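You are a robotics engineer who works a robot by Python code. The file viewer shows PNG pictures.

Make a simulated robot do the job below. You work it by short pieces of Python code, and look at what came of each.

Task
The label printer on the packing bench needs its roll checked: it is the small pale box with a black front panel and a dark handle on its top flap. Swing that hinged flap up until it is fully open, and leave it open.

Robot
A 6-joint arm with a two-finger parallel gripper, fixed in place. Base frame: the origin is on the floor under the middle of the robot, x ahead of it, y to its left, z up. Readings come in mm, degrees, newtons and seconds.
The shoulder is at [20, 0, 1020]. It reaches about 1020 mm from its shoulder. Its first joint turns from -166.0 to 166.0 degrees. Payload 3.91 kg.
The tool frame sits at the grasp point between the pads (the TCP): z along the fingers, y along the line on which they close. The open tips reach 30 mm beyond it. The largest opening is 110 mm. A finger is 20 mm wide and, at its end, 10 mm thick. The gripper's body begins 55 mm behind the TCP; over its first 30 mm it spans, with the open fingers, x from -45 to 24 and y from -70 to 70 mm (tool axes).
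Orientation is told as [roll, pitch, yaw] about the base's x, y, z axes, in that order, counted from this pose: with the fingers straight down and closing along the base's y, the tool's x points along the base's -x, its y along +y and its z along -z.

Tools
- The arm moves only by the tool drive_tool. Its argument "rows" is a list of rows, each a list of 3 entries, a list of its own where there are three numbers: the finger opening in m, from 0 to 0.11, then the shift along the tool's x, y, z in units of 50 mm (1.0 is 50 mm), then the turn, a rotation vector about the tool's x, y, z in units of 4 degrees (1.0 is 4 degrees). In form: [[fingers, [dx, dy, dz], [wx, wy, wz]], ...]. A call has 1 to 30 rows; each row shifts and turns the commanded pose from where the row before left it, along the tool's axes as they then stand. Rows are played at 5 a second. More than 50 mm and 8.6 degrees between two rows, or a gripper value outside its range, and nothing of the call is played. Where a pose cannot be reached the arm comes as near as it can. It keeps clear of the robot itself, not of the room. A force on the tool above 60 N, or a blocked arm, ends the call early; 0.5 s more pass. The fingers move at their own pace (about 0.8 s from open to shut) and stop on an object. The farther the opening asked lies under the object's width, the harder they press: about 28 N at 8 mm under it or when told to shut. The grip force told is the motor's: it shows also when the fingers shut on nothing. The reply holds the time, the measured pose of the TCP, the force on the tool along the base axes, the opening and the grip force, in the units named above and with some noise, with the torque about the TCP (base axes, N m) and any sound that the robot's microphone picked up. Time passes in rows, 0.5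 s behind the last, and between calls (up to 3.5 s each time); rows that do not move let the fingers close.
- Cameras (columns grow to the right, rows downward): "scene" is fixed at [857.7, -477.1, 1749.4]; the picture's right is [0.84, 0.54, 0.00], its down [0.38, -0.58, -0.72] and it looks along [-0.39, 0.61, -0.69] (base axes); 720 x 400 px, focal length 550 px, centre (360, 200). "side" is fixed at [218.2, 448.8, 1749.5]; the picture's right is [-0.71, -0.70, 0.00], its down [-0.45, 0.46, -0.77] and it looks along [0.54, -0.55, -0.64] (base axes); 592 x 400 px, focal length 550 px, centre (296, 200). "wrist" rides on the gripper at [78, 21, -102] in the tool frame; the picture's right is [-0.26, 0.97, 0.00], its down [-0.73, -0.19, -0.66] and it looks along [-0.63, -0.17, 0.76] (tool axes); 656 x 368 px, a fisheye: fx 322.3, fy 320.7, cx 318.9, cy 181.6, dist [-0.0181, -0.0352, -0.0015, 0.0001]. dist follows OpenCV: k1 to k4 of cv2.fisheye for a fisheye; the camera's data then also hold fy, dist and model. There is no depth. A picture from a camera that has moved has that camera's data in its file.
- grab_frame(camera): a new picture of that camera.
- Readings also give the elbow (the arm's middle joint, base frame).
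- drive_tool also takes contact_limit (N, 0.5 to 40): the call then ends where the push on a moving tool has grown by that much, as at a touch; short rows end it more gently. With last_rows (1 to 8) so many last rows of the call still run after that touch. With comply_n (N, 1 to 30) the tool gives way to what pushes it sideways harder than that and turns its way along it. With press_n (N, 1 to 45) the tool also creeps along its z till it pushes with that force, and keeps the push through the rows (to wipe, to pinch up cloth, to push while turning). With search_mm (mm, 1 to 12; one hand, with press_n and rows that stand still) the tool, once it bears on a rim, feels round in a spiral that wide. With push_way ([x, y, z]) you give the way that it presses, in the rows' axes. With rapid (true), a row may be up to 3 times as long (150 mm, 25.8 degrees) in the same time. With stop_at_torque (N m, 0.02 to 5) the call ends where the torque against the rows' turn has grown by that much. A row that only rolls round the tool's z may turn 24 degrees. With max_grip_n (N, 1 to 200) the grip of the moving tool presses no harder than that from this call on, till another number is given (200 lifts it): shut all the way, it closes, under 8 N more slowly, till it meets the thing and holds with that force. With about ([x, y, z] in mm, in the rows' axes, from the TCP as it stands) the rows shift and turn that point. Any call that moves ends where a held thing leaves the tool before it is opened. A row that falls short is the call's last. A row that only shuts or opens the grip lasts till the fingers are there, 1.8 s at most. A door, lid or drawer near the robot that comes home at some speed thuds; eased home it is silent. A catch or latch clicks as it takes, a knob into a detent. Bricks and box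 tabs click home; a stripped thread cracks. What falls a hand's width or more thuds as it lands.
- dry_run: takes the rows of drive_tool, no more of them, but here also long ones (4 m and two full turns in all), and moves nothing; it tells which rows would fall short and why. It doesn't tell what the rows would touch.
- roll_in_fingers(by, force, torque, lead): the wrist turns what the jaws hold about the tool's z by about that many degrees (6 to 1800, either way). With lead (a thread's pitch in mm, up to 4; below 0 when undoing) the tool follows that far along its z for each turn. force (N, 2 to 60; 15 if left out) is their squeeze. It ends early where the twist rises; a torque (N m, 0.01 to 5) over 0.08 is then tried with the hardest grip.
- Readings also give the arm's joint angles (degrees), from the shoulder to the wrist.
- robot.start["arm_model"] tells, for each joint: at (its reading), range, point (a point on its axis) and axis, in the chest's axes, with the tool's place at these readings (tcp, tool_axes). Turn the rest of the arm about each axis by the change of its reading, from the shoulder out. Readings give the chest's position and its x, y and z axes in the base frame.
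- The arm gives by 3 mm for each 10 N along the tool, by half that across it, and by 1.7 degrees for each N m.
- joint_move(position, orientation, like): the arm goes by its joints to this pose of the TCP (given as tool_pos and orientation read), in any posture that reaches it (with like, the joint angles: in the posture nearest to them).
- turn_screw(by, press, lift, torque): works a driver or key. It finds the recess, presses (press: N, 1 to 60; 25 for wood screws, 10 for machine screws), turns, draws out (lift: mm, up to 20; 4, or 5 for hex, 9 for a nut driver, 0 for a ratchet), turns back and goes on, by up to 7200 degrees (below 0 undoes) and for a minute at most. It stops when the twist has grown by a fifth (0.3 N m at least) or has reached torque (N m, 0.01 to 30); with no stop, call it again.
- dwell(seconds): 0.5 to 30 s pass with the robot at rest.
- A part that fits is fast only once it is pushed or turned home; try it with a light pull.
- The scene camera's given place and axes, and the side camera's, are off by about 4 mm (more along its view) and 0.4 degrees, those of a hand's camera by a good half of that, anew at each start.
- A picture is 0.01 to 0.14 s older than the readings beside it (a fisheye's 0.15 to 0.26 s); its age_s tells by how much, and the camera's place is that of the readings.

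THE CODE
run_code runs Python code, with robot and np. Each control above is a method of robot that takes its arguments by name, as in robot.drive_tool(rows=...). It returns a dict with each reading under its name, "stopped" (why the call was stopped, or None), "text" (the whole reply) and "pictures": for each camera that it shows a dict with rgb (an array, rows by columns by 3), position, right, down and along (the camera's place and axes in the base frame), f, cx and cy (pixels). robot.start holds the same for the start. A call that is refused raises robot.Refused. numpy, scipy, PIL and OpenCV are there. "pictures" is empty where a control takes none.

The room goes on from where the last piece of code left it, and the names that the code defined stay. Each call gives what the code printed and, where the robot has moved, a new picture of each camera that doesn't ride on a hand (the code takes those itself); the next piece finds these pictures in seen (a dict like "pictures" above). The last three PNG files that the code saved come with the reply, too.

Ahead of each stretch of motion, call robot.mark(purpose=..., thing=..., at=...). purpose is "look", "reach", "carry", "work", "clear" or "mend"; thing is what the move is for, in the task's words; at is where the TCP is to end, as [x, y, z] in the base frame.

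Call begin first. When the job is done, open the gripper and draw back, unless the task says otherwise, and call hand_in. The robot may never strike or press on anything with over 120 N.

Request:
begin()

```text
The code runs in /workdir/runs/start0.
time_s: 0.0
tool_pos: [329.3, -165.2, 1317.7]
orientation: [-0.2, -0.1, -0.2]
wrist_force: [0.7, -0.1, 0.8]
moment: [0.03, 0.0, 0.0]
finger_gap: 110.1
gripper_force: 0.0
joint angles: [28.0, -1.6, 0.0, 75.3, 0.0, 106.2, -27.9]
elbow: [-16.3, 19.8, 1441.8]
chest position: [0.4, 0.3, 1021.2]
chest axes: [[1.0, 0.0002, 0.0], [-0.0002, 1.0, 0.0], [0.0, 0.0, 1.0]]
at 0 s; pictures: scene, side
```

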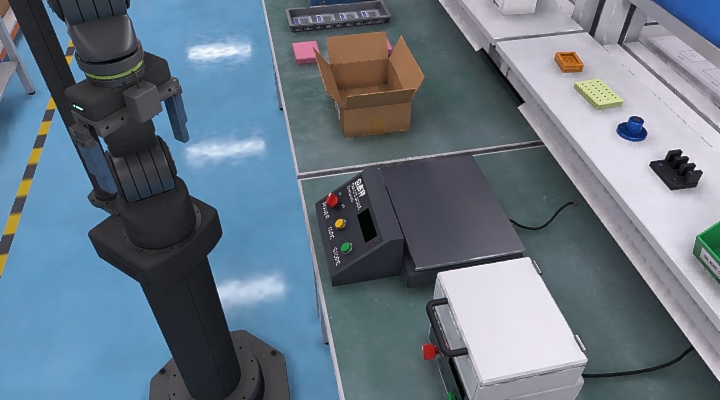

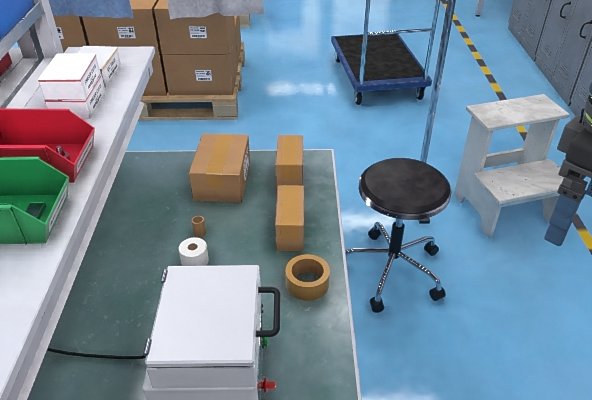

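```python
from PIL import Image
import cv2
print(robot.start.keys())
print(robot.start['arm_model'])
P={}
for c in ['scene','side','wrist']:
    r=robot.grab_frame(camera=c)
    P[c]=r['pictures'][c]
    print(c,{k:v for k,v in P[c].items() if k!='rgb'})
def crop(p,box,s,name):
    im=Image.fromarray(p['rgb']).crop(box)
    im=im.resize((im.width*s,im.height*s),Image.BICUBIC); im.save(name)
crop(P['scene'],(400,240,620,400),5,'a.png')
crop(P['side'],(120,250,320,400),5,'b.png')
crop(P['wrist'],(0,0,656,368),2,'c.png')
```

```text
dict_keys(['stopped', 'text', 'time_s', 'tool_pos', 'orientation', 'wrist_force', 'moment', 'finger_gap', 'gripper_force', 'joint angles', 'elbow', 'chest position', 'chest axes', 'pictures', 'arm_model'])
{'at': [28.02, -1.6, 0.0, 75.27, -0.05, 106.24, -27.93], 'range': [[-164.0, 164.0], [-84.0, 118.0], [0.0, 0.0], [2.0, 152.0], [-164.0, 164.0], [-115.0, 115.0], [-172.0, 172.0]], 'point': [[20.0, 0.0, -170.0], [20.0, 0.0, 0.0], [16.9, 1.7, 126.0], [-16.8, 19.6, 419.0], [99.0, -42.1, 426.2], [329.5, -164.7, 502.7], [329.5, -164.8, 432.7]], 'axis': [[0.0, 0.0, -1.0], [0.4699, 0.8827, 0.0], [0.0, 0.0, 0.0], [0.4699, 0.8827, 0.0], [0.8471, -0.4509, 0.2812], [0.4701, 0.8826, -0.0008], [0.0011, -0.0014, -1.0]], 'slides': [False, False, False, False, False, False, False], 'tcp': [329.7, -165.0, 297.7], 'tool_axes': [[-1.0, 0.0019, -0.0011], [0.0019, 1.0, -0.0014], [0.0011, -0.0014, -1.0]]}
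scene {'position': array([ 857.7, -477.1, 1749.4]), 'right': array([0.8386, 0.5447, 0.    ]), 'down': array([ 0.3769, -0.5803, -0.7219]), 'along': array([-0.3932,  0.6054, -0.692 ]), 'f': 549.5, 'cx': 360.0, 'cy': 200.0, 'age_s': 0.107}
side {'position': array([ 218.2,  448.8, 1749.5]), 'right': array([-0.7118, -0.7024,  0.    ]), 'down': array([-0.4503,  0.4563, -0.7675]), 'along': array([ 0.5391, -0.5463, -0.6411]), 'f': 549.5, 'cx': 296.0, 'cy': 200.0, 'age_s': 0.126}
wrist {'position': array([ 252.7, -144.5, 1418.5]), 'right': array([ 0.2597,  0.9656, -0.0021]), 'down': array([ 0.7288, -0.1946,  0.6565]), 'along': array([ 0.6335, -0.172 , -0.7544]), 'f': 322.3, 'cx': 318.9, 'cy': 181.6, 'fy': 320.7, 'dist': array([-0.0181, -0.0352, -0.0015,  0.0001]), 'model': 'fisheye', 'age_s': 0.18}
at 0 s; pictures: a.png, b.png, c.png
```

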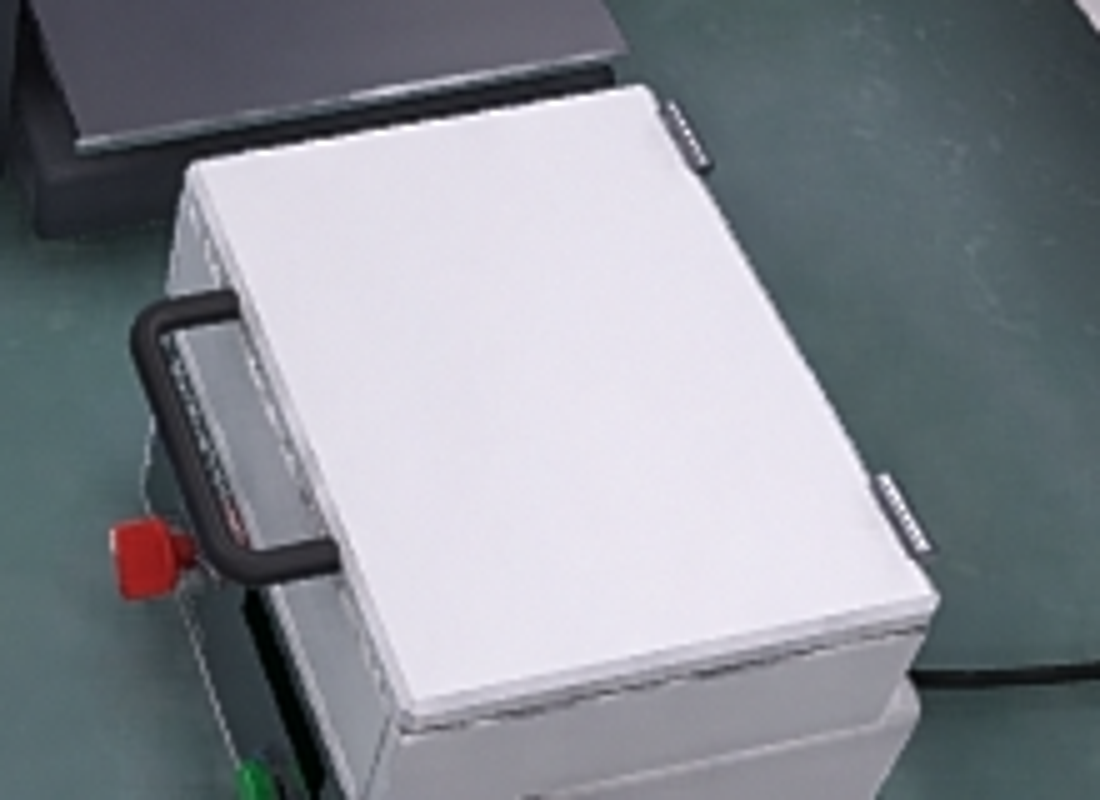

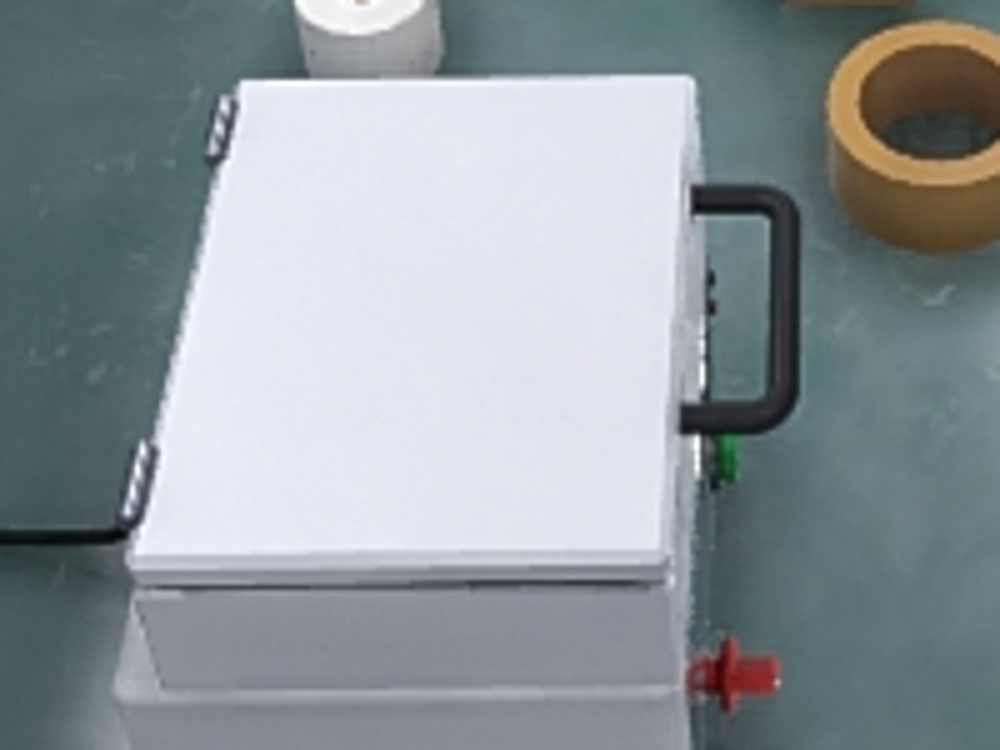

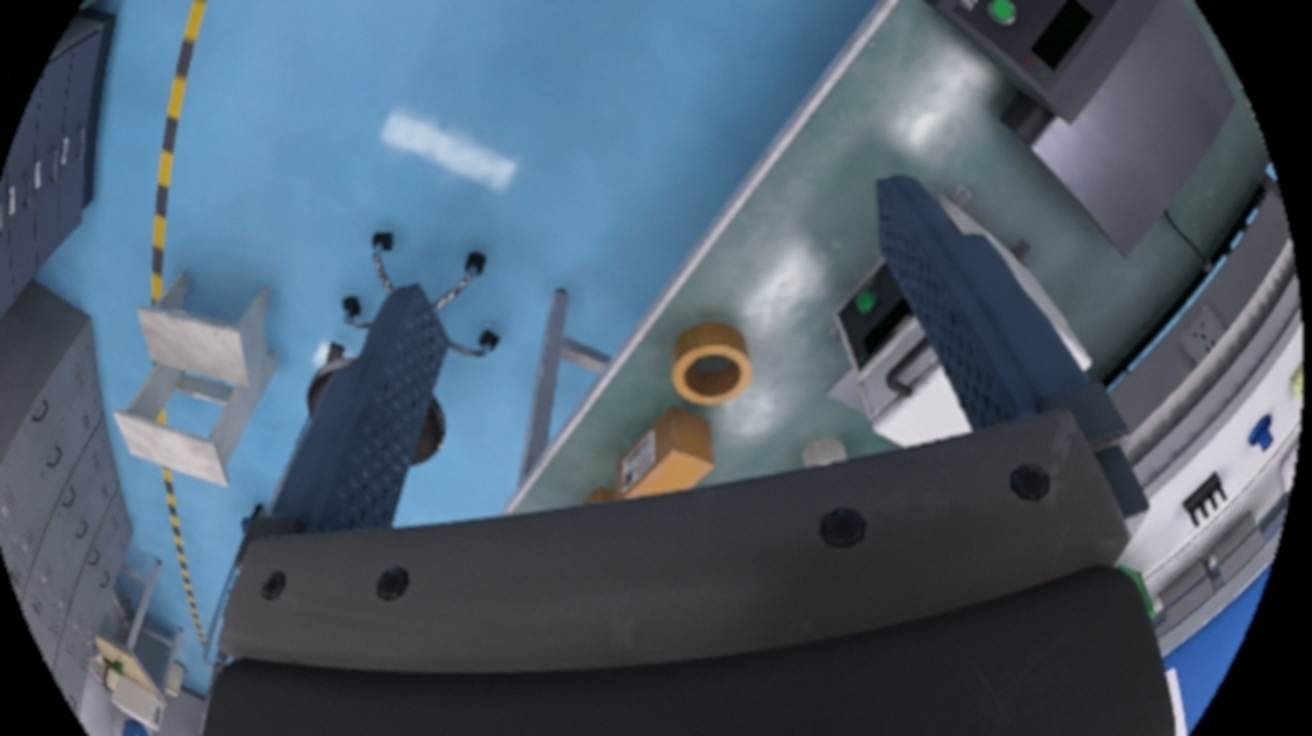

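```python
np.set_printoptions(precision=2,suppress=True)
def ray(p,u,v):
    if p.get('model')=='fisheye':
        K=np.array([[p['f'],0,p['cx']],[0,p['fy'],p['cy']],[0,0,1]])
        x,y=cv2.fisheye.undistortPoints(np.array([[[u,v]]],float),K,np.array(p['dist']))[0,0]
    else:
        x=(u-p['cx'])/p['f'];y=(v-p['cy'])/p['f']
    d=p['along']+x*p['right']+y*p['down']
    return np.array(p['position'],float),d/np.linalg.norm(d)
def proj(p,X):
    d=np.array(X)-p['position']; c=np.array([d@p['right'],d@p['down'],d@p['along']])
    if p.get('model')=='fisheye':
        r=np.hypot(c[0],c[1]); th=np.arctan2(r,c[2]); k=p['dist']
        td=th*(1+k[0]*th**2+k[1]*th**4+k[2]*th**6+k[3]*th**8)
        return np.array([p['cx']+p['f']*td*c[0]/r,p['cy']+p['fy']*td*c[1]/r])
    return np.array([p['cx']+p['f']*c[0]/c[2],p['cy']+p['f']*c[1]/c[2]])
def tri(rs):
    A=np.zeros((3,3));b=np.zeros(3)
    for o,d in rs:
        M=np.eye(3)-np.outer(d,d);A+=M;b+=M@o
    X=np.linalg.solve(A,b)
    return X,[np.linalg.norm(np.cross(X-o,d)) for o,d in rs]
pts={'FL':((192,162),(668,552)),'BL':((648,87),(130,556)),'BR':((938,596),(238,80)),'FR':((412,705),(688,76)),
'hL':((145,322),(777,413)),'hR':((236,570),(783,202)),'aL':((235,303),(682,417)),'aR':((338,555),(692,198)),
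'HL':((688,135),(138,482)),'HR':((903,513),(221,128)),'red':((125,560),(775,676))}
T={}
for k,(a,b) in pts.items():
    X,e=tri([ray(P['scene'],400+a[0]/5,240+a[1]/5),ray(P['side'],120+b[0]/5,250+b[1]/5)])
    T[k]=X;print(k,X,np.array(e))
crop(P['scene'],(0,0,720,400),2,'a.png')
crop(P['side'],(0,0,592,400),2,'b.png')
```

```text
FL [635.67 124.78 968.57] [0.1 0.1]
BL [760.98 249.48 967.38] [0.12 0.12]
BR [913.09  99.13 966.59] [0.47 0.47]
FR [789.41 -25.4  966.72] [1.24 1.24]
hL [652.95  58.14 962.55] [0.66 0.66]
hR [721.71 -10.21 960.76] [0.32 0.32]
aL [675.33  82.36 962.34] [0.58 0.58]
aR [747.02  12.49 961.07] [0.47 0.47]
HL [781.51 232.36 970.6 ] [0.15 0.15]
HR [894.37 119.89 970.05] [0.12 0.12]
red [655.5   63.88 801.55] [0.64 0.64]
at 0 s; pictures: a.png, b.png
```

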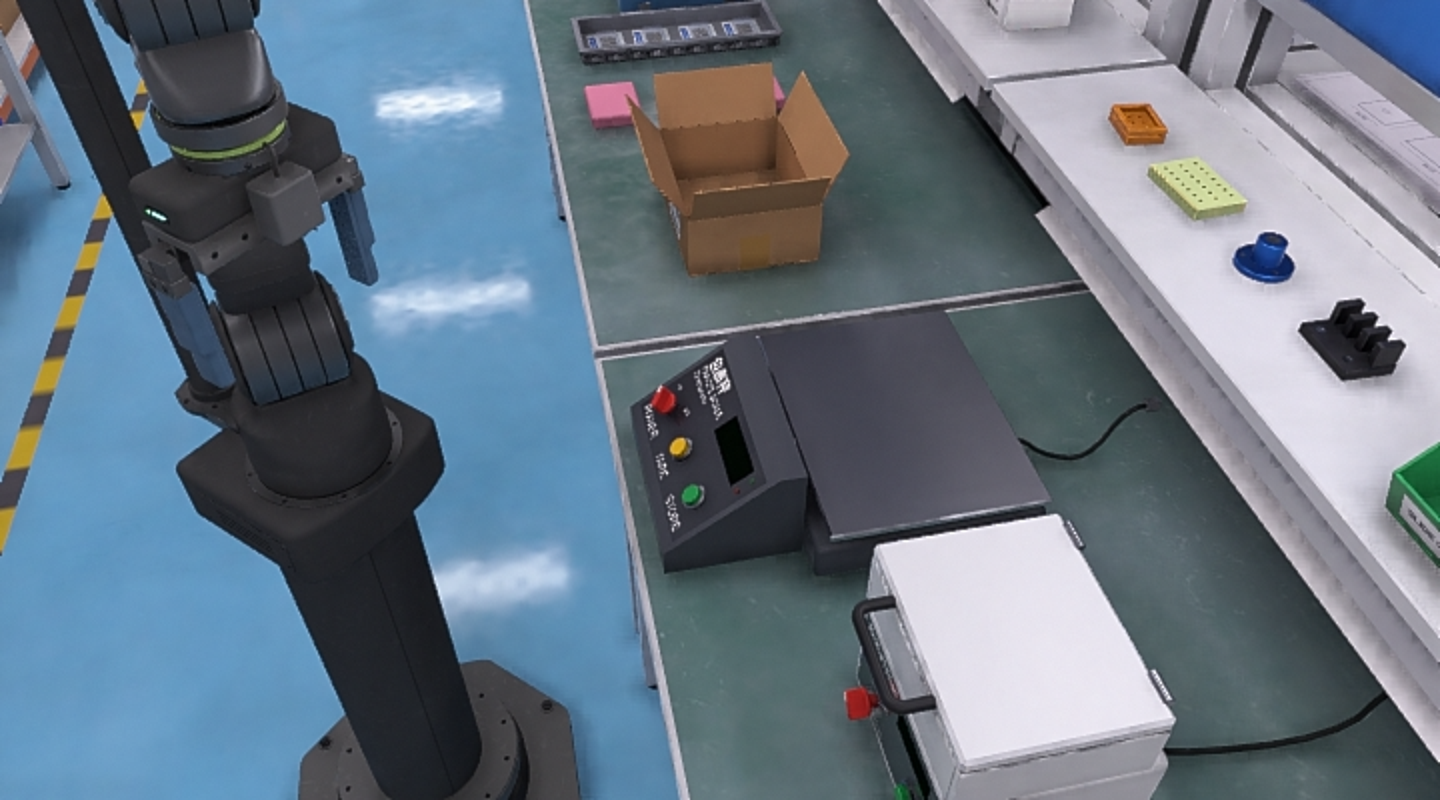

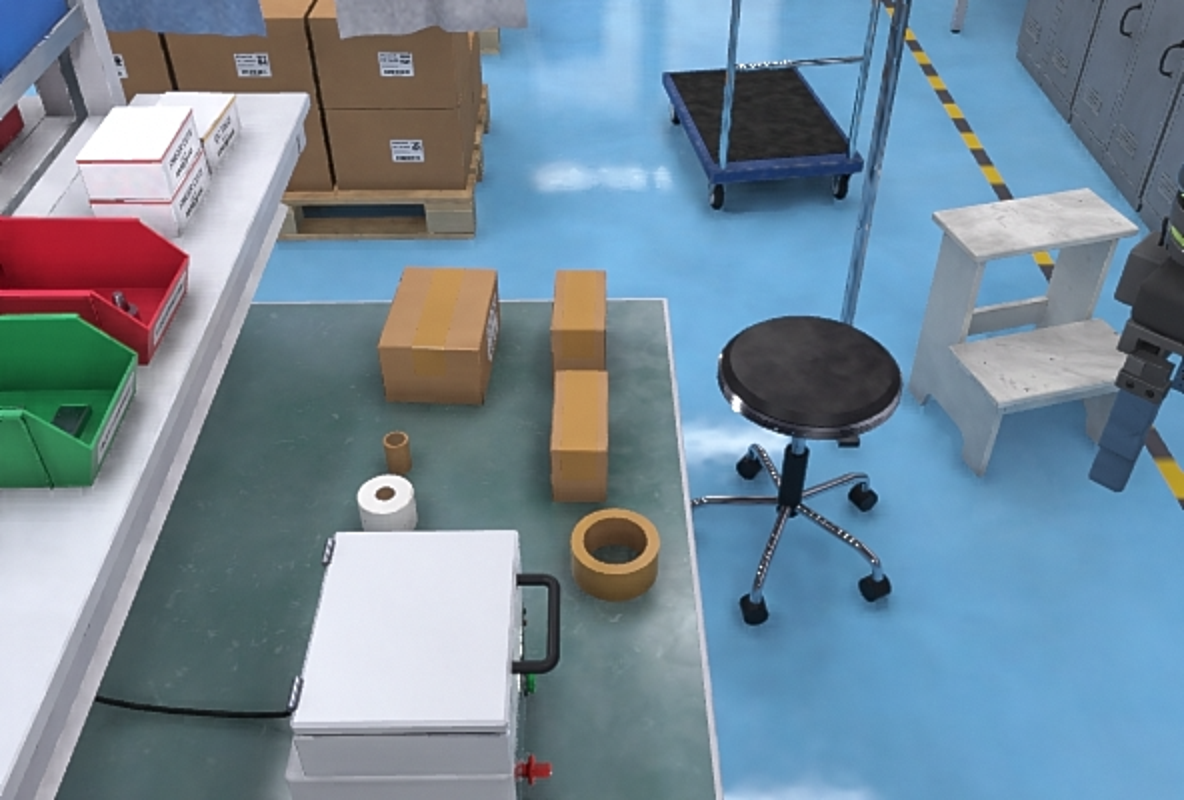

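```python
from scipy.spatial.transform import Rotation as Rot, Slerp
from scipy.optimize import least_squares
H=(T['HL']+T['HR'])/2
a=(T['HL']-T['HR'])+(T['FL']-T['FR'])+(T['BL']-T['BR']); a[2]=0; a/=np.linalg.norm(a)
n=np.array([a[1],-a[0],0]); Z=np.array([0,0,1.])
B=(T['hL']+T['hR'])/2
print(H,a*100,n*100,B)
def loc(X): d=X-H; return np.array([d@n,d@a,d[2]])
for k in T: print(k,loc(T[k]))
def plane(p,u1,u2):
    o,d1=ray(p,*u1);_,d2=ray(p,*u2);N=np.cross(d1,d2);N/=np.linalg.norm(N);return N,N@o
N1,c1=plane(P['scene'],(993/2,87/2),(1440/2,630/2))
N2,c2=plane(P['side'],(308/2,97/2),(0,690/2))
X=np.linalg.solve(np.array([N1,N2,a]),[c1,c2,a@H]);print('shelf edge',X,loc(X),np.cross(N1,N2)/np.linalg.norm(np.cross(N1,N2)))
am=robot.start['arm_model']; ch=np.array([0,0,1020.])
def fk(q):
    R=np.eye(3);t=np.zeros(3);js=[]
    for i in range(7):
        ax=np.array(am['axis'][i]);p=np.array(am['point'][i]);js.append(R@p+t+ch)
        Ri=Rot.from_rotvec(ax*np.radians(q[i]-am['at'][i])).as_matrix()
        t=R@(p-Ri@p)+t;R=R@Ri
    return R@np.array(am['tcp'])+t+ch,R@np.array(am['tool_axes']).T,js
def ik(p,R,q0):
    def f(x):
        q=np.insert(x,2,0);pp,RR,_=fk(q)
        return np.r_[pp-p,300*Rot.from_matrix(RR@R.T).as_rotvec()]
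    rg=np.delete(np.array(am['range']),2,0)
    s=least_squares(f,np.clip(np.delete(q0,2),rg[:,0]+.01,rg[:,1]-.01),bounds=(rg[:,0],rg[:,1]))
    return np.insert(s.x,2,0),np.linalg.norm(s.fun)
def Rt(al):
    al=np.radians(al);z=n*np.cos(al)-Z*np.sin(al);return np.column_stack([a,np.cross(z,a),z])
def bar(th):
    return H+Rot.from_rotvec(a*np.radians(th)).apply(B-H)
q=np.array(am['at'])
for th,al in [(0,20),(20,22),(40,25),(60,28),(80,30),(90,32),(100,35),(110,35),(120,30),(110,40),(100,45)]:
    R=Rt(al);p=bar(th)-10*R[:,2];q,e=ik(p,R,q);print(th,al,p,loc(bar(th)),q,round(e,1))
```

```text
[837.94 176.12 970.32] [-71.2   70.22   0.  ] [70.22 71.2   0.  ] [687.33  23.97 961.65]
FL [-178.59  107.95   -1.75]
BL [ -1.82 106.3   -2.94]
BR [  -2.05 -107.57   -3.73]
FR [-177.55 -106.97   -3.6 ]
hL [-213.9    48.85   -7.78]
hR [-214.28  -48.1    -9.56]
aL [-180.94   49.92   -7.98]
aR [-180.34  -50.18   -9.25]
HL [ 0.41 79.66  0.27]
HR [ -0.41 -79.66  -0.27]
red [-208.03   51.06 -168.77]
shelf edge [ 995.52  335.89 1003.44] [224.41   0.    33.11] [ 0.6  -0.79  0.15]
0 20 [680.73  17.28 965.07] [-214.09    0.38   -8.67] [ 12.84  45.03   0.    89.72  97.5   53.7  -41.47] 0.0
20 22 [ 687.8    24.45 1039.15] [-204.14    0.38   65.07] [ 11.71  37.99   0.    86.94  88.6   51.15 -27.86] 0.0
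40 25 [ 712.22   49.2  1105.52] [-169.58    0.38  130.97] [  8.4   34.73   0.    79.27  77.03  48.63 -10.8 ] 0.0
60 28 [ 751.03   88.54 1156.09] [-114.55    0.38  181.07] [ 3.81 36.21  0.   67.56 64.5  47.78  6.81] 0.0
80 30 [ 799.48  137.67 1184.66] [-45.72   0.38 209.33] [-1.   42.06  0.   52.95 53.76 48.7  21.91] 0.0
90 32 [ 825.62  164.18 1189.71] [ -8.67   0.38 214.09] [-3.39 46.66  0.   43.59 47.1  50.77 30.24] 0.0
100 35 [ 852.03  190.94 1188.4 ] [ 28.64   0.38 212.34] [-5.72 52.85  0.   31.65 39.64 55.07 39.18] 0.0
110 35 [ 877.61  216.89 1180.2 ] [ 65.07   0.38 204.14] [-7.51 59.55  0.   20.56 36.65 57.43 44.11] 0.0
120 30 [ 901.48  241.09 1165.07] [ 99.53   0.38 189.74] [-8.63 64.55  0.   15.43 40.22 53.41 42.76] 0.0
110 40 [ 877.99  217.26 1180.9 ] [ 65.07   0.38 204.14] [-8.04 63.21  0.   11.49 30.77 65.32 49.9 ] 0.0
100 45 [ 852.81  191.74 1189.74] [ 28.64   0.38 212.34] [-6.92 58.17  0.   17.81 28.21 68.54 49.56] 0.0
at 0 s; pictures: none, as the robot has not moved
```

```python
crop(P['wrist'],(500,100,656,368),4,'c.png')
crop(P['scene'],(480,20,720,400),3,'a.png')
crop(P['side'],(0,20,200,400),3,'b.png')
def r2(p,u,v):
    o,d=ray(p,u,v);return loc(o)[[0,2]],np.array([d@n,d[2]])
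for nm,c,uv in [('sc1','scene',(993/2,87/2)),('sc2','scene',(720,315)),('sd1','side',(154,48.5)),('sd2','side',(0,345)),('w','wrist',(1130/2,540/2)),('w','wrist',(1290/2,340/2))]:
    o,d=r2(P[c],*uv);print(nm,o,[round((o+d*(z-o[1])/d[1])[0]) for z in (0,100,200,250,300,350)])
```

```text
sc1 [-451.19  779.08] [253, 163, 72, 27, -18, -63]
sc2 [-451.19  779.08] [255, 164, 73, 28, -17, -63]
sd1 [-241.06  779.18] [205, 147, 90, 62, 33, 4]
sd2 [-241.06  779.18] [249, 186, 123, 92, 60, 29]
w [-639.24  448.18] [567, 298, 29, -106, -240, -375]
w [-639.24  448.18] [464, 218, -28, -151, -274, -398]
at 0 s; pictures: c.png, a.png, b.png
```

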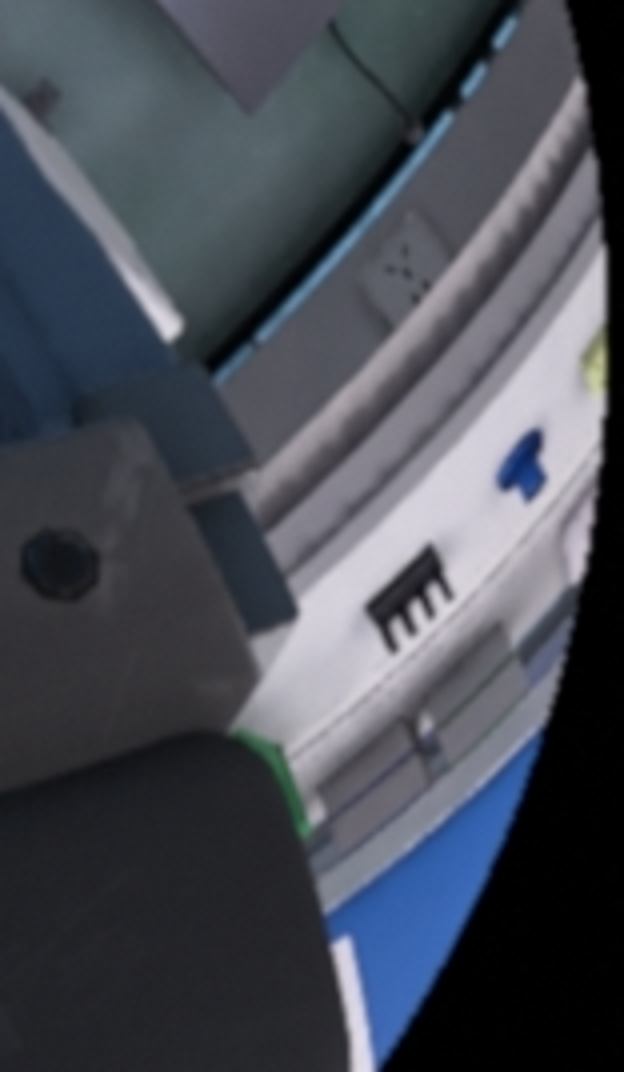

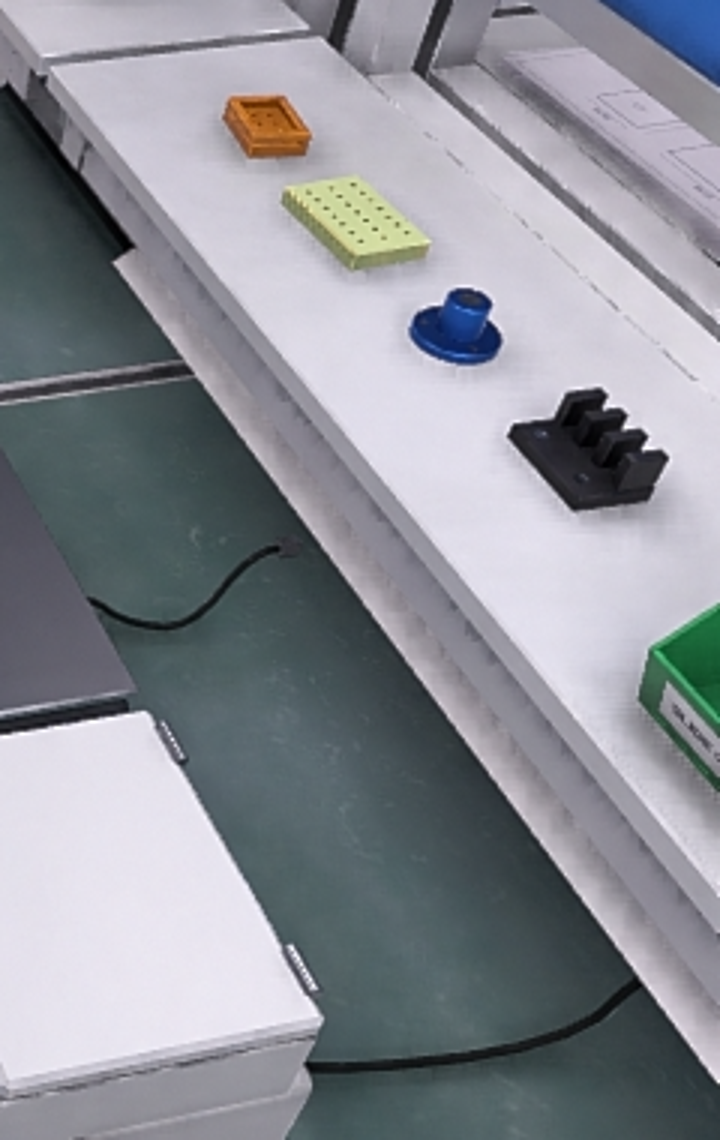

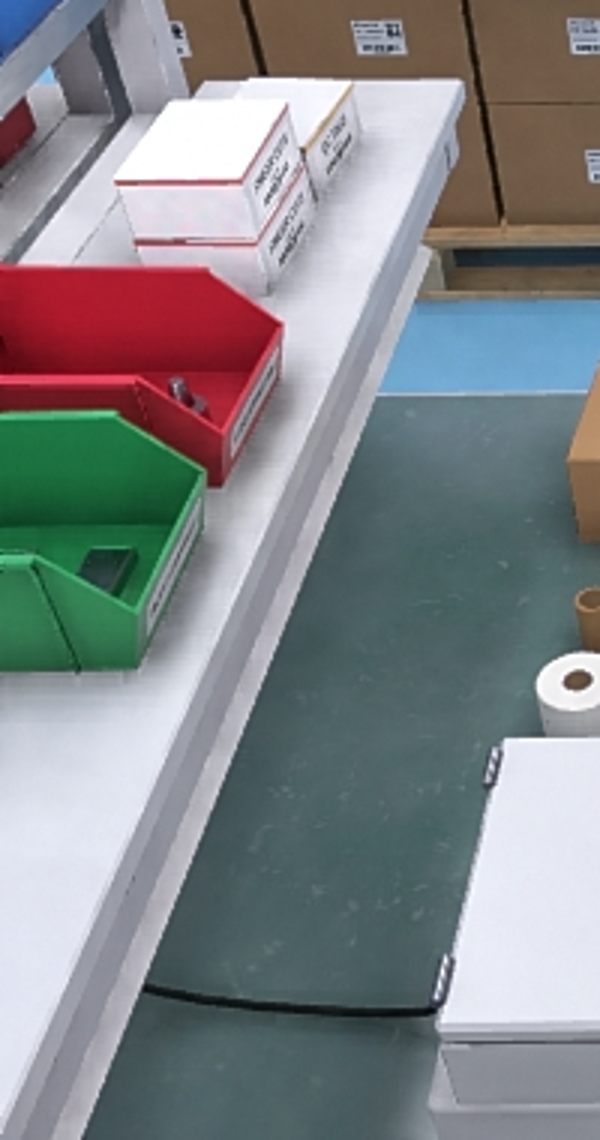

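```python
R0=np.diag([-1.,1,-1])
def pose(r): return np.array(r['tool_pos'],float),Rot.from_euler('xyz',r['orientation'],degrees=True).as_matrix()@R0
def mkrows(p,R,way):
    rows=[]
    for g,pp,RR in way:
        rows.append([float(g),(R.T@(pp-p)/50).tolist(),(np.degrees(Rot.from_matrix(R.T@RR).as_rotvec())/4).tolist()]);p,R=pp,RR
    return rows
p0,Rs=pose(robot.start)
Rg=Rt(15); pg=B-10*Rg[:,2]; pre=pg-55*Rg[:,2]
c=pre-110*Rg[:,2]
sl=Slerp([0,1],Rot.from_matrix([Rs,Rg]))
N=20;way=[];q=np.array(am['at'])
for i in range(1,N+1):
    t=i/N;s=t*t*(3-2*t)
    pp=(1-s)**2*p0+2*s*(1-s)*c+s*s*pre;RR=sl(s).as_matrix()
    way.append((0.11-0.065*s,pp,RR));q,e=ik(pp,RR,q)
    assert e<1
rows=mkrows(p0,Rs,way)
print(max(np.linalg.norm(r[1]) for r in rows),max(np.linalg.norm(r[2])*4 for r in rows))
d=robot.dry_run(rows=rows);print(d['text'])
```

```text
0.8405707299318456 6.398430655836634
every row is in reach
at 0 s; pictures: scene, side
```

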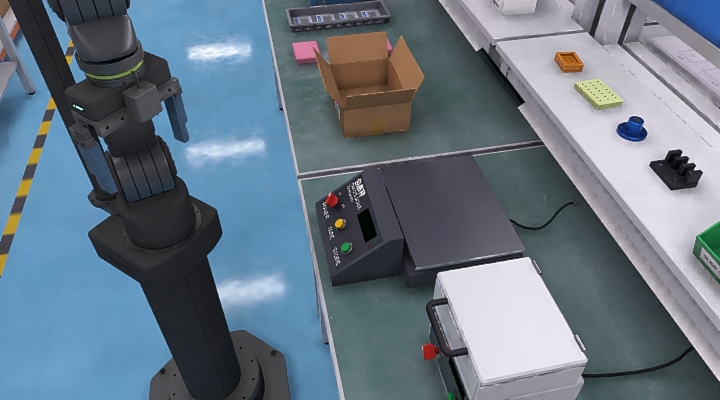

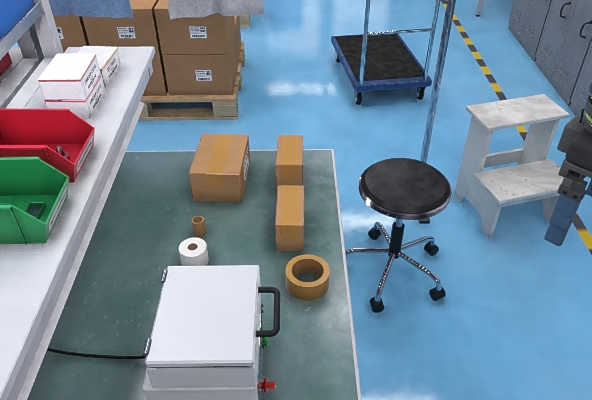

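```python
robot.mark(purpose='reach',thing="dark handle on the label printer's top flap",at=pg.tolist())
r=robot.drive_tool(rows=rows);print(r['text']);print(pre)
from PIL import ImageDraw
def snap():
    return {c:robot.grab_frame(camera=c)['pictures'][c] for c in ['scene','side','wrist']}
def over(p,box,s,name,Xs):
    im=Image.fromarray(p['rgb']).crop(box);im=im.resize((im.width*s,im.height*s),Image.BICUBIC);d=ImageDraw.Draw(im)
    for X in Xs:
        u,v=(proj(p,X)-box[:2])*s;d.ellipse([u-3,v-3,u+3,v+3],outline=(255,255,0))
    im.save(name)
P1=snap();p,R=pose(r)
tips=[p+R@np.array([x,y*r['finger_gap']/2,30]) for x in(-10,10) for y in(-1,1)]
Xs=list(T.values())+[B]+tips
over(P1['wrist'],(0,0,656,368),2,'c.png',Xs)
over(P1['scene'],(330,240,600,400),4,'a.png',Xs)
over(P1['side'],(130,230,400,400),4,'b.png',Xs)
```

```text
time_s: 4.3
tool_pos: [642.5, -20.0, 979.3]
orientation: [75.0, 0.1, -44.2]
wrist_force: [-0.1, 1.0, -0.9]
moment: [0.02, -0.01, -0.01]
finger_gap: 45.4
gripper_force: 0.2
joint angles: [18.4, 42.9, 0.0, 94.8, 98.9, 61.5, -46.5]
elbow: [271.6, -82.7, 1345.6]
joints allow a turn about the tool's z of: [220.0, -120.0]
chest position: [0.4, 0.3, 1021.2]
chest axes: [[1.0, 0.0, -0.0001], [0.0, 1.0, 0.0], [0.0001, 0.0, 1.0]]
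[643.24 -20.73 978.48]
at 4 s; pictures: scene, side, c.png, a.png, b.png
```

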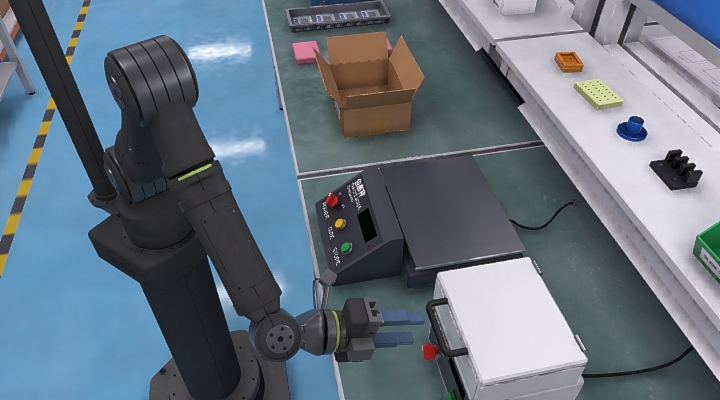

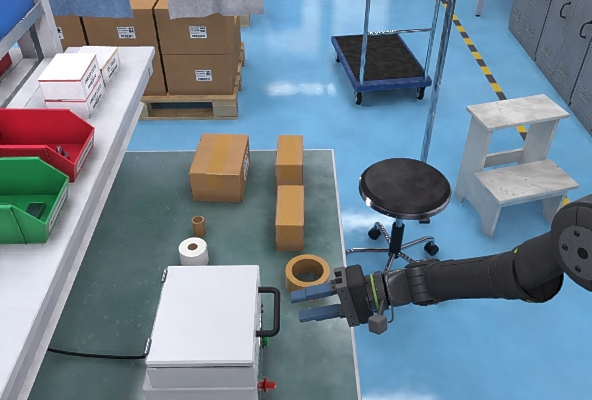

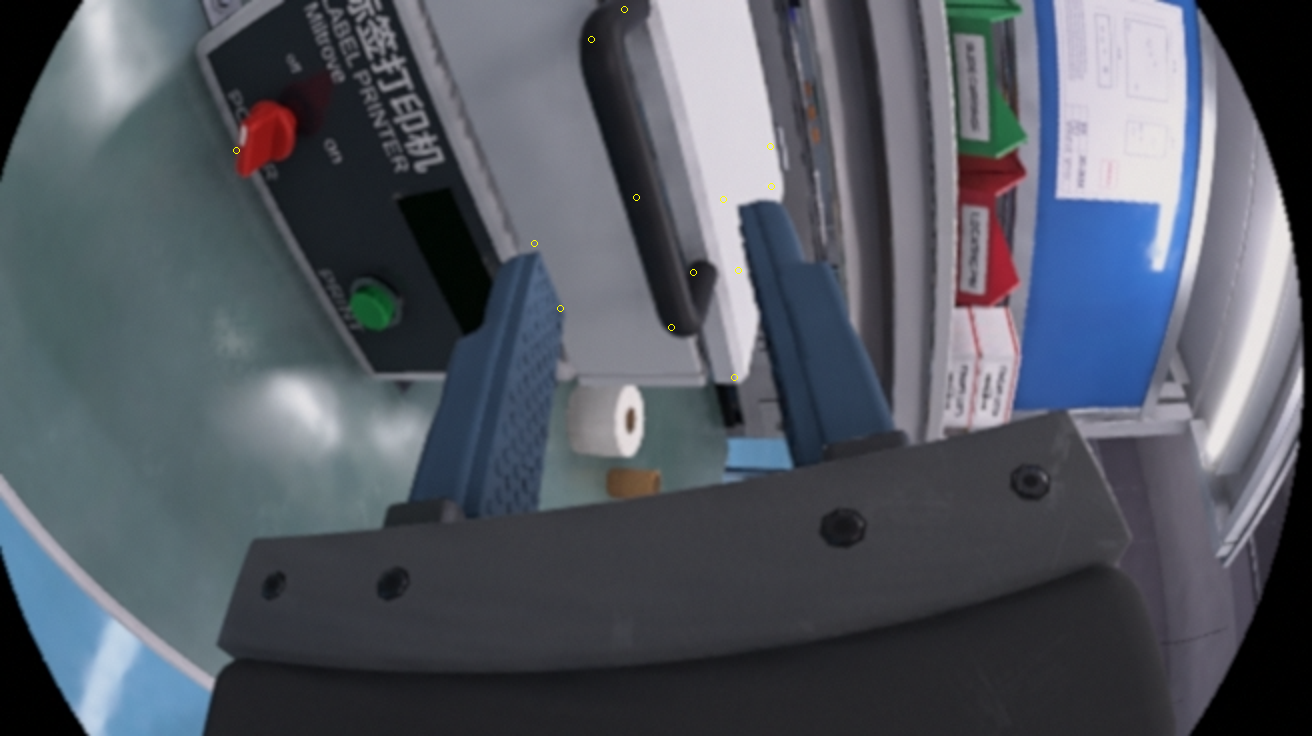

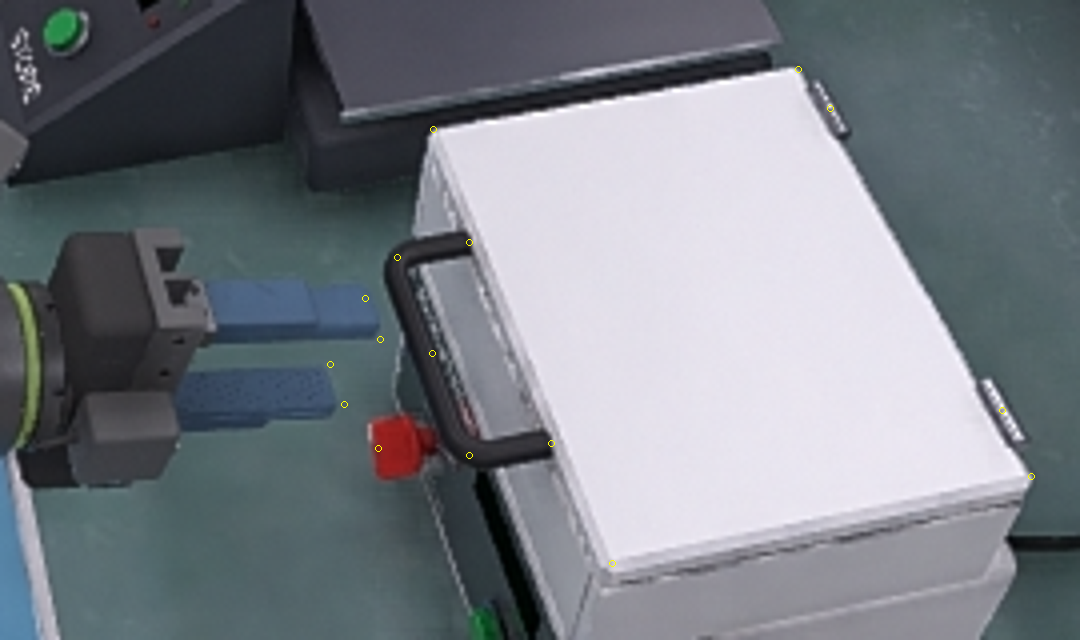

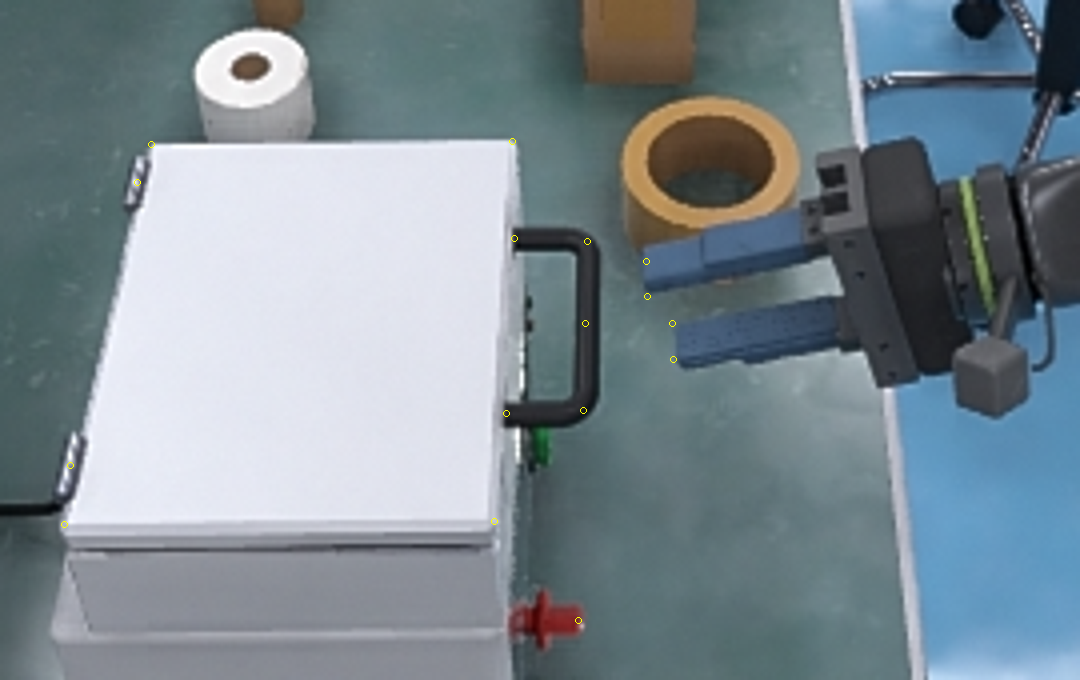

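```python
off=np.array([0,0,1.0])+1.0*n
B=B+off;H=H+off
pg=B-10*Rg[:,2]
way=[]
for i in range(1,7):
    t=i/6;s=t*t*(3-2*t);way.append((0.045-0.013*s,pre+(pg-pre)*s,Rg))
way.append((0.0,pg,Rg))
way+= [(0.0,pg,Rg)]*2
r=robot.drive_tool(rows=mkrows(pre,Rg,way),max_grip_n=15);print(r['text']);print(pg)
P2=snap()
over(P2['wrist'],(0,0,656,368),2,'c.png',[B,B+40*a,B-40*a])
over(P2['scene'],(330,240,600,400),4,'a.png',[])
over(P2['side'],(130,230,400,400),4,'b.png',[])
```

```text
time_s: 7.3
tool_pos: [679.8, 18.8, 964.6]
orientation: [74.8, 0.0, -44.8]
wrist_force: [-0.1, 0.0, -0.2]
mean force: [0.26, -0.03, 0.13]
moment: [-0.06, -0.02, -0.11]
finger_gap: 11.8
gripper_force: 13.6
joint angles: [13.2, 46.5, 0.0, 90.4, 103.0, 57.6, -46.5]
elbow: [296.1, -62.9, 1331.3]
joints allow a turn about the tool's z of: [210.0, -120.0]
chest position: [0.5, 0.3, 1021.2]
chest axes: [[1.0, 0.0, -0.0001], [0.0, 1.0, 0.0], [0.0001, 0.0, 1.0]]
[681.25  17.8  965.24]
at 7 s; pictures: scene, side, c.png, a.png, b.png
```

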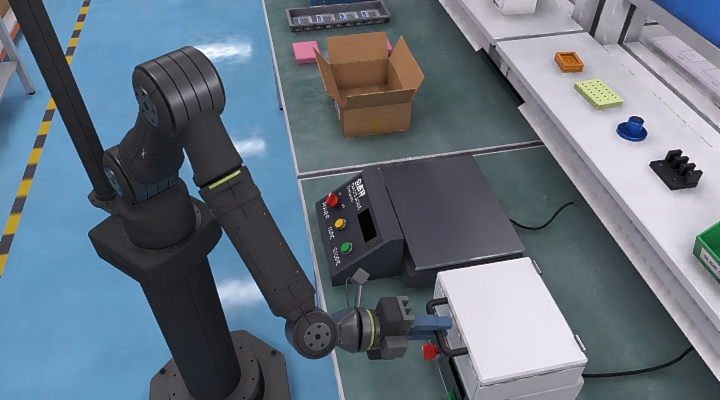

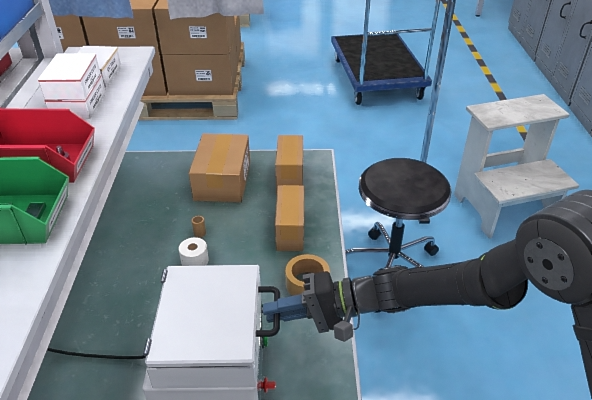

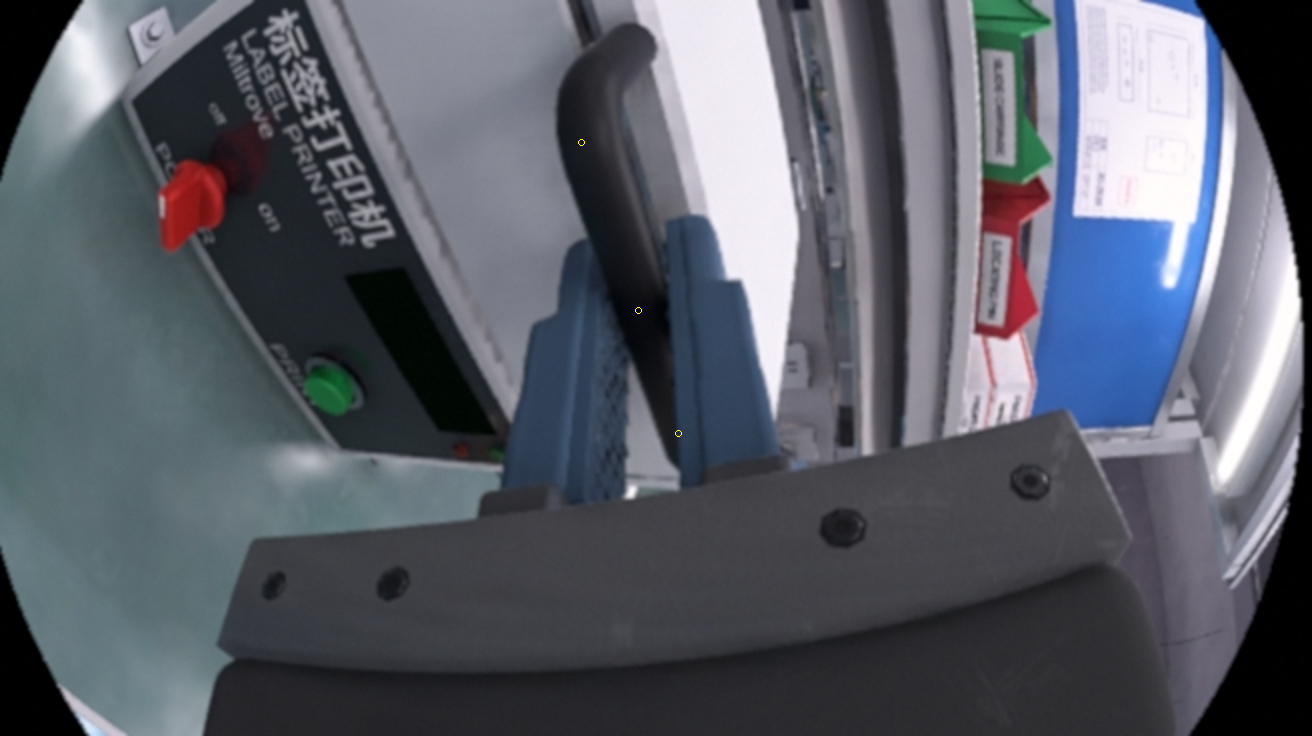

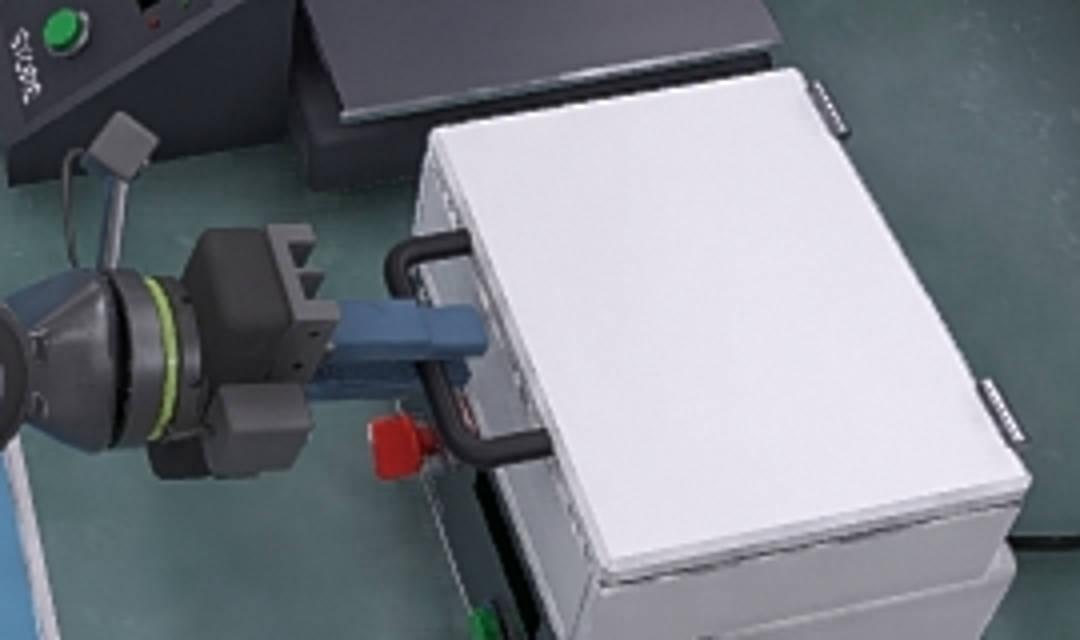

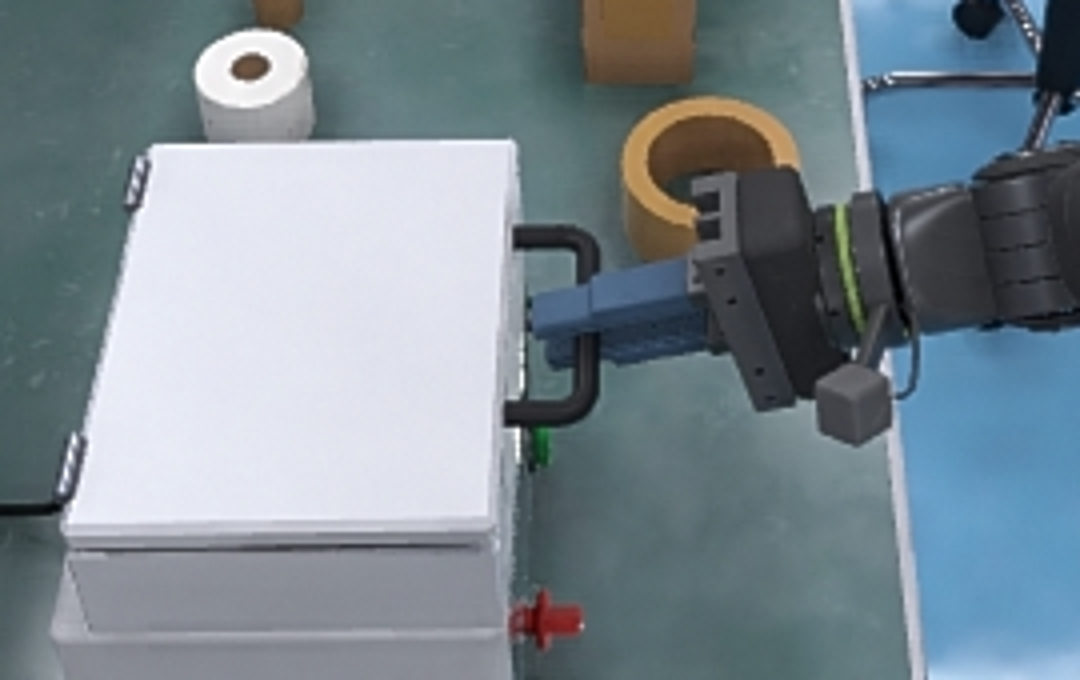

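```python
def alpha(th): return 15+20*th/105
def arc(th,d=10,dr=0):
    R=Rt(alpha(th));b=bar(th);u=(b-H)/np.linalg.norm(b-H);return b+dr*u-d*R[:,2],R
robot.mark(purpose='work',thing="label printer's top flap",at=arc(105)[0].tolist())
ths=np.r_[0.7,2,np.arange(4,56.1,2)]
way=[(0.0,*arc(t)) for t in ths]
r=robot.drive_tool(rows=mkrows(pg,Rg,way),contact_limit=22);print(r['text']);print(way[-1][1])
def state(r):
    p,R=pose(r);b=loc(p+10*R[:,2]);b0=loc(B)
    th=np.degrees(np.arctan2(b[2],-b[0])-np.arctan2(b0[2],-b0[0]));u=(bar(th)-H)/214.3;t=np.cross(a,u)
    F=np.array(r.get('mean force',r['wrist_force']));print('th',round(th,1),'rad',round(np.hypot(b[0],b[2]),1),'Frad,Ftan,Fax',np.array([F@u,F@t,F@a]));return th
th=state(r)
def lidpts(th): return [H-off+Rot.from_rotvec(a*np.radians(th)).apply(T[k]-(H-off)) for k in ['FL','FR','BL','BR','hL','hR','aL','aR']]
P3=snap();b=bar(th)
over(P3['wrist'],(0,0,656,368),2,'c.png',[b,b+40*a,b-40*a])
over(P3['scene'],(400,140,720,400),3,'a.png',lidpts(th))
over(P3['side'],(60,150,360,400),3,'b.png',lidpts(th))
```

```text
time_s: 16.3
tool_pos: [742.4, 80.1, 1148.2]
orientation: [64.5, 0.0, -44.7]
wrist_force: [1.9, -2.7, -3.5]
moment: [0.04, 0.19, -0.23]
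finger_gap: 11.8
gripper_force: 14.1
joint angles: [4.9, 35.5, 0.0, 71.1, 70.4, 47.4, 0.5]
elbow: [238.6, -18.3, 1378.2]
joints allow a turn about the tool's z of: [170.0, -170.0]
chest position: [0.5, 0.2, 1021.2]
chest axes: [[1.0, 0.0, -0.0001], [0.0, 1.0, 0.0001], [0.0001, -0.0001, 1.0]]
[ 742.92   80.33 1148.3 ]
th 55.9 rad 214.5 Frad,Ftan,Fax [-2.47 -2.55 -3.25]
at 16 s; pictures: scene, side, c.png, a.png, b.png
```

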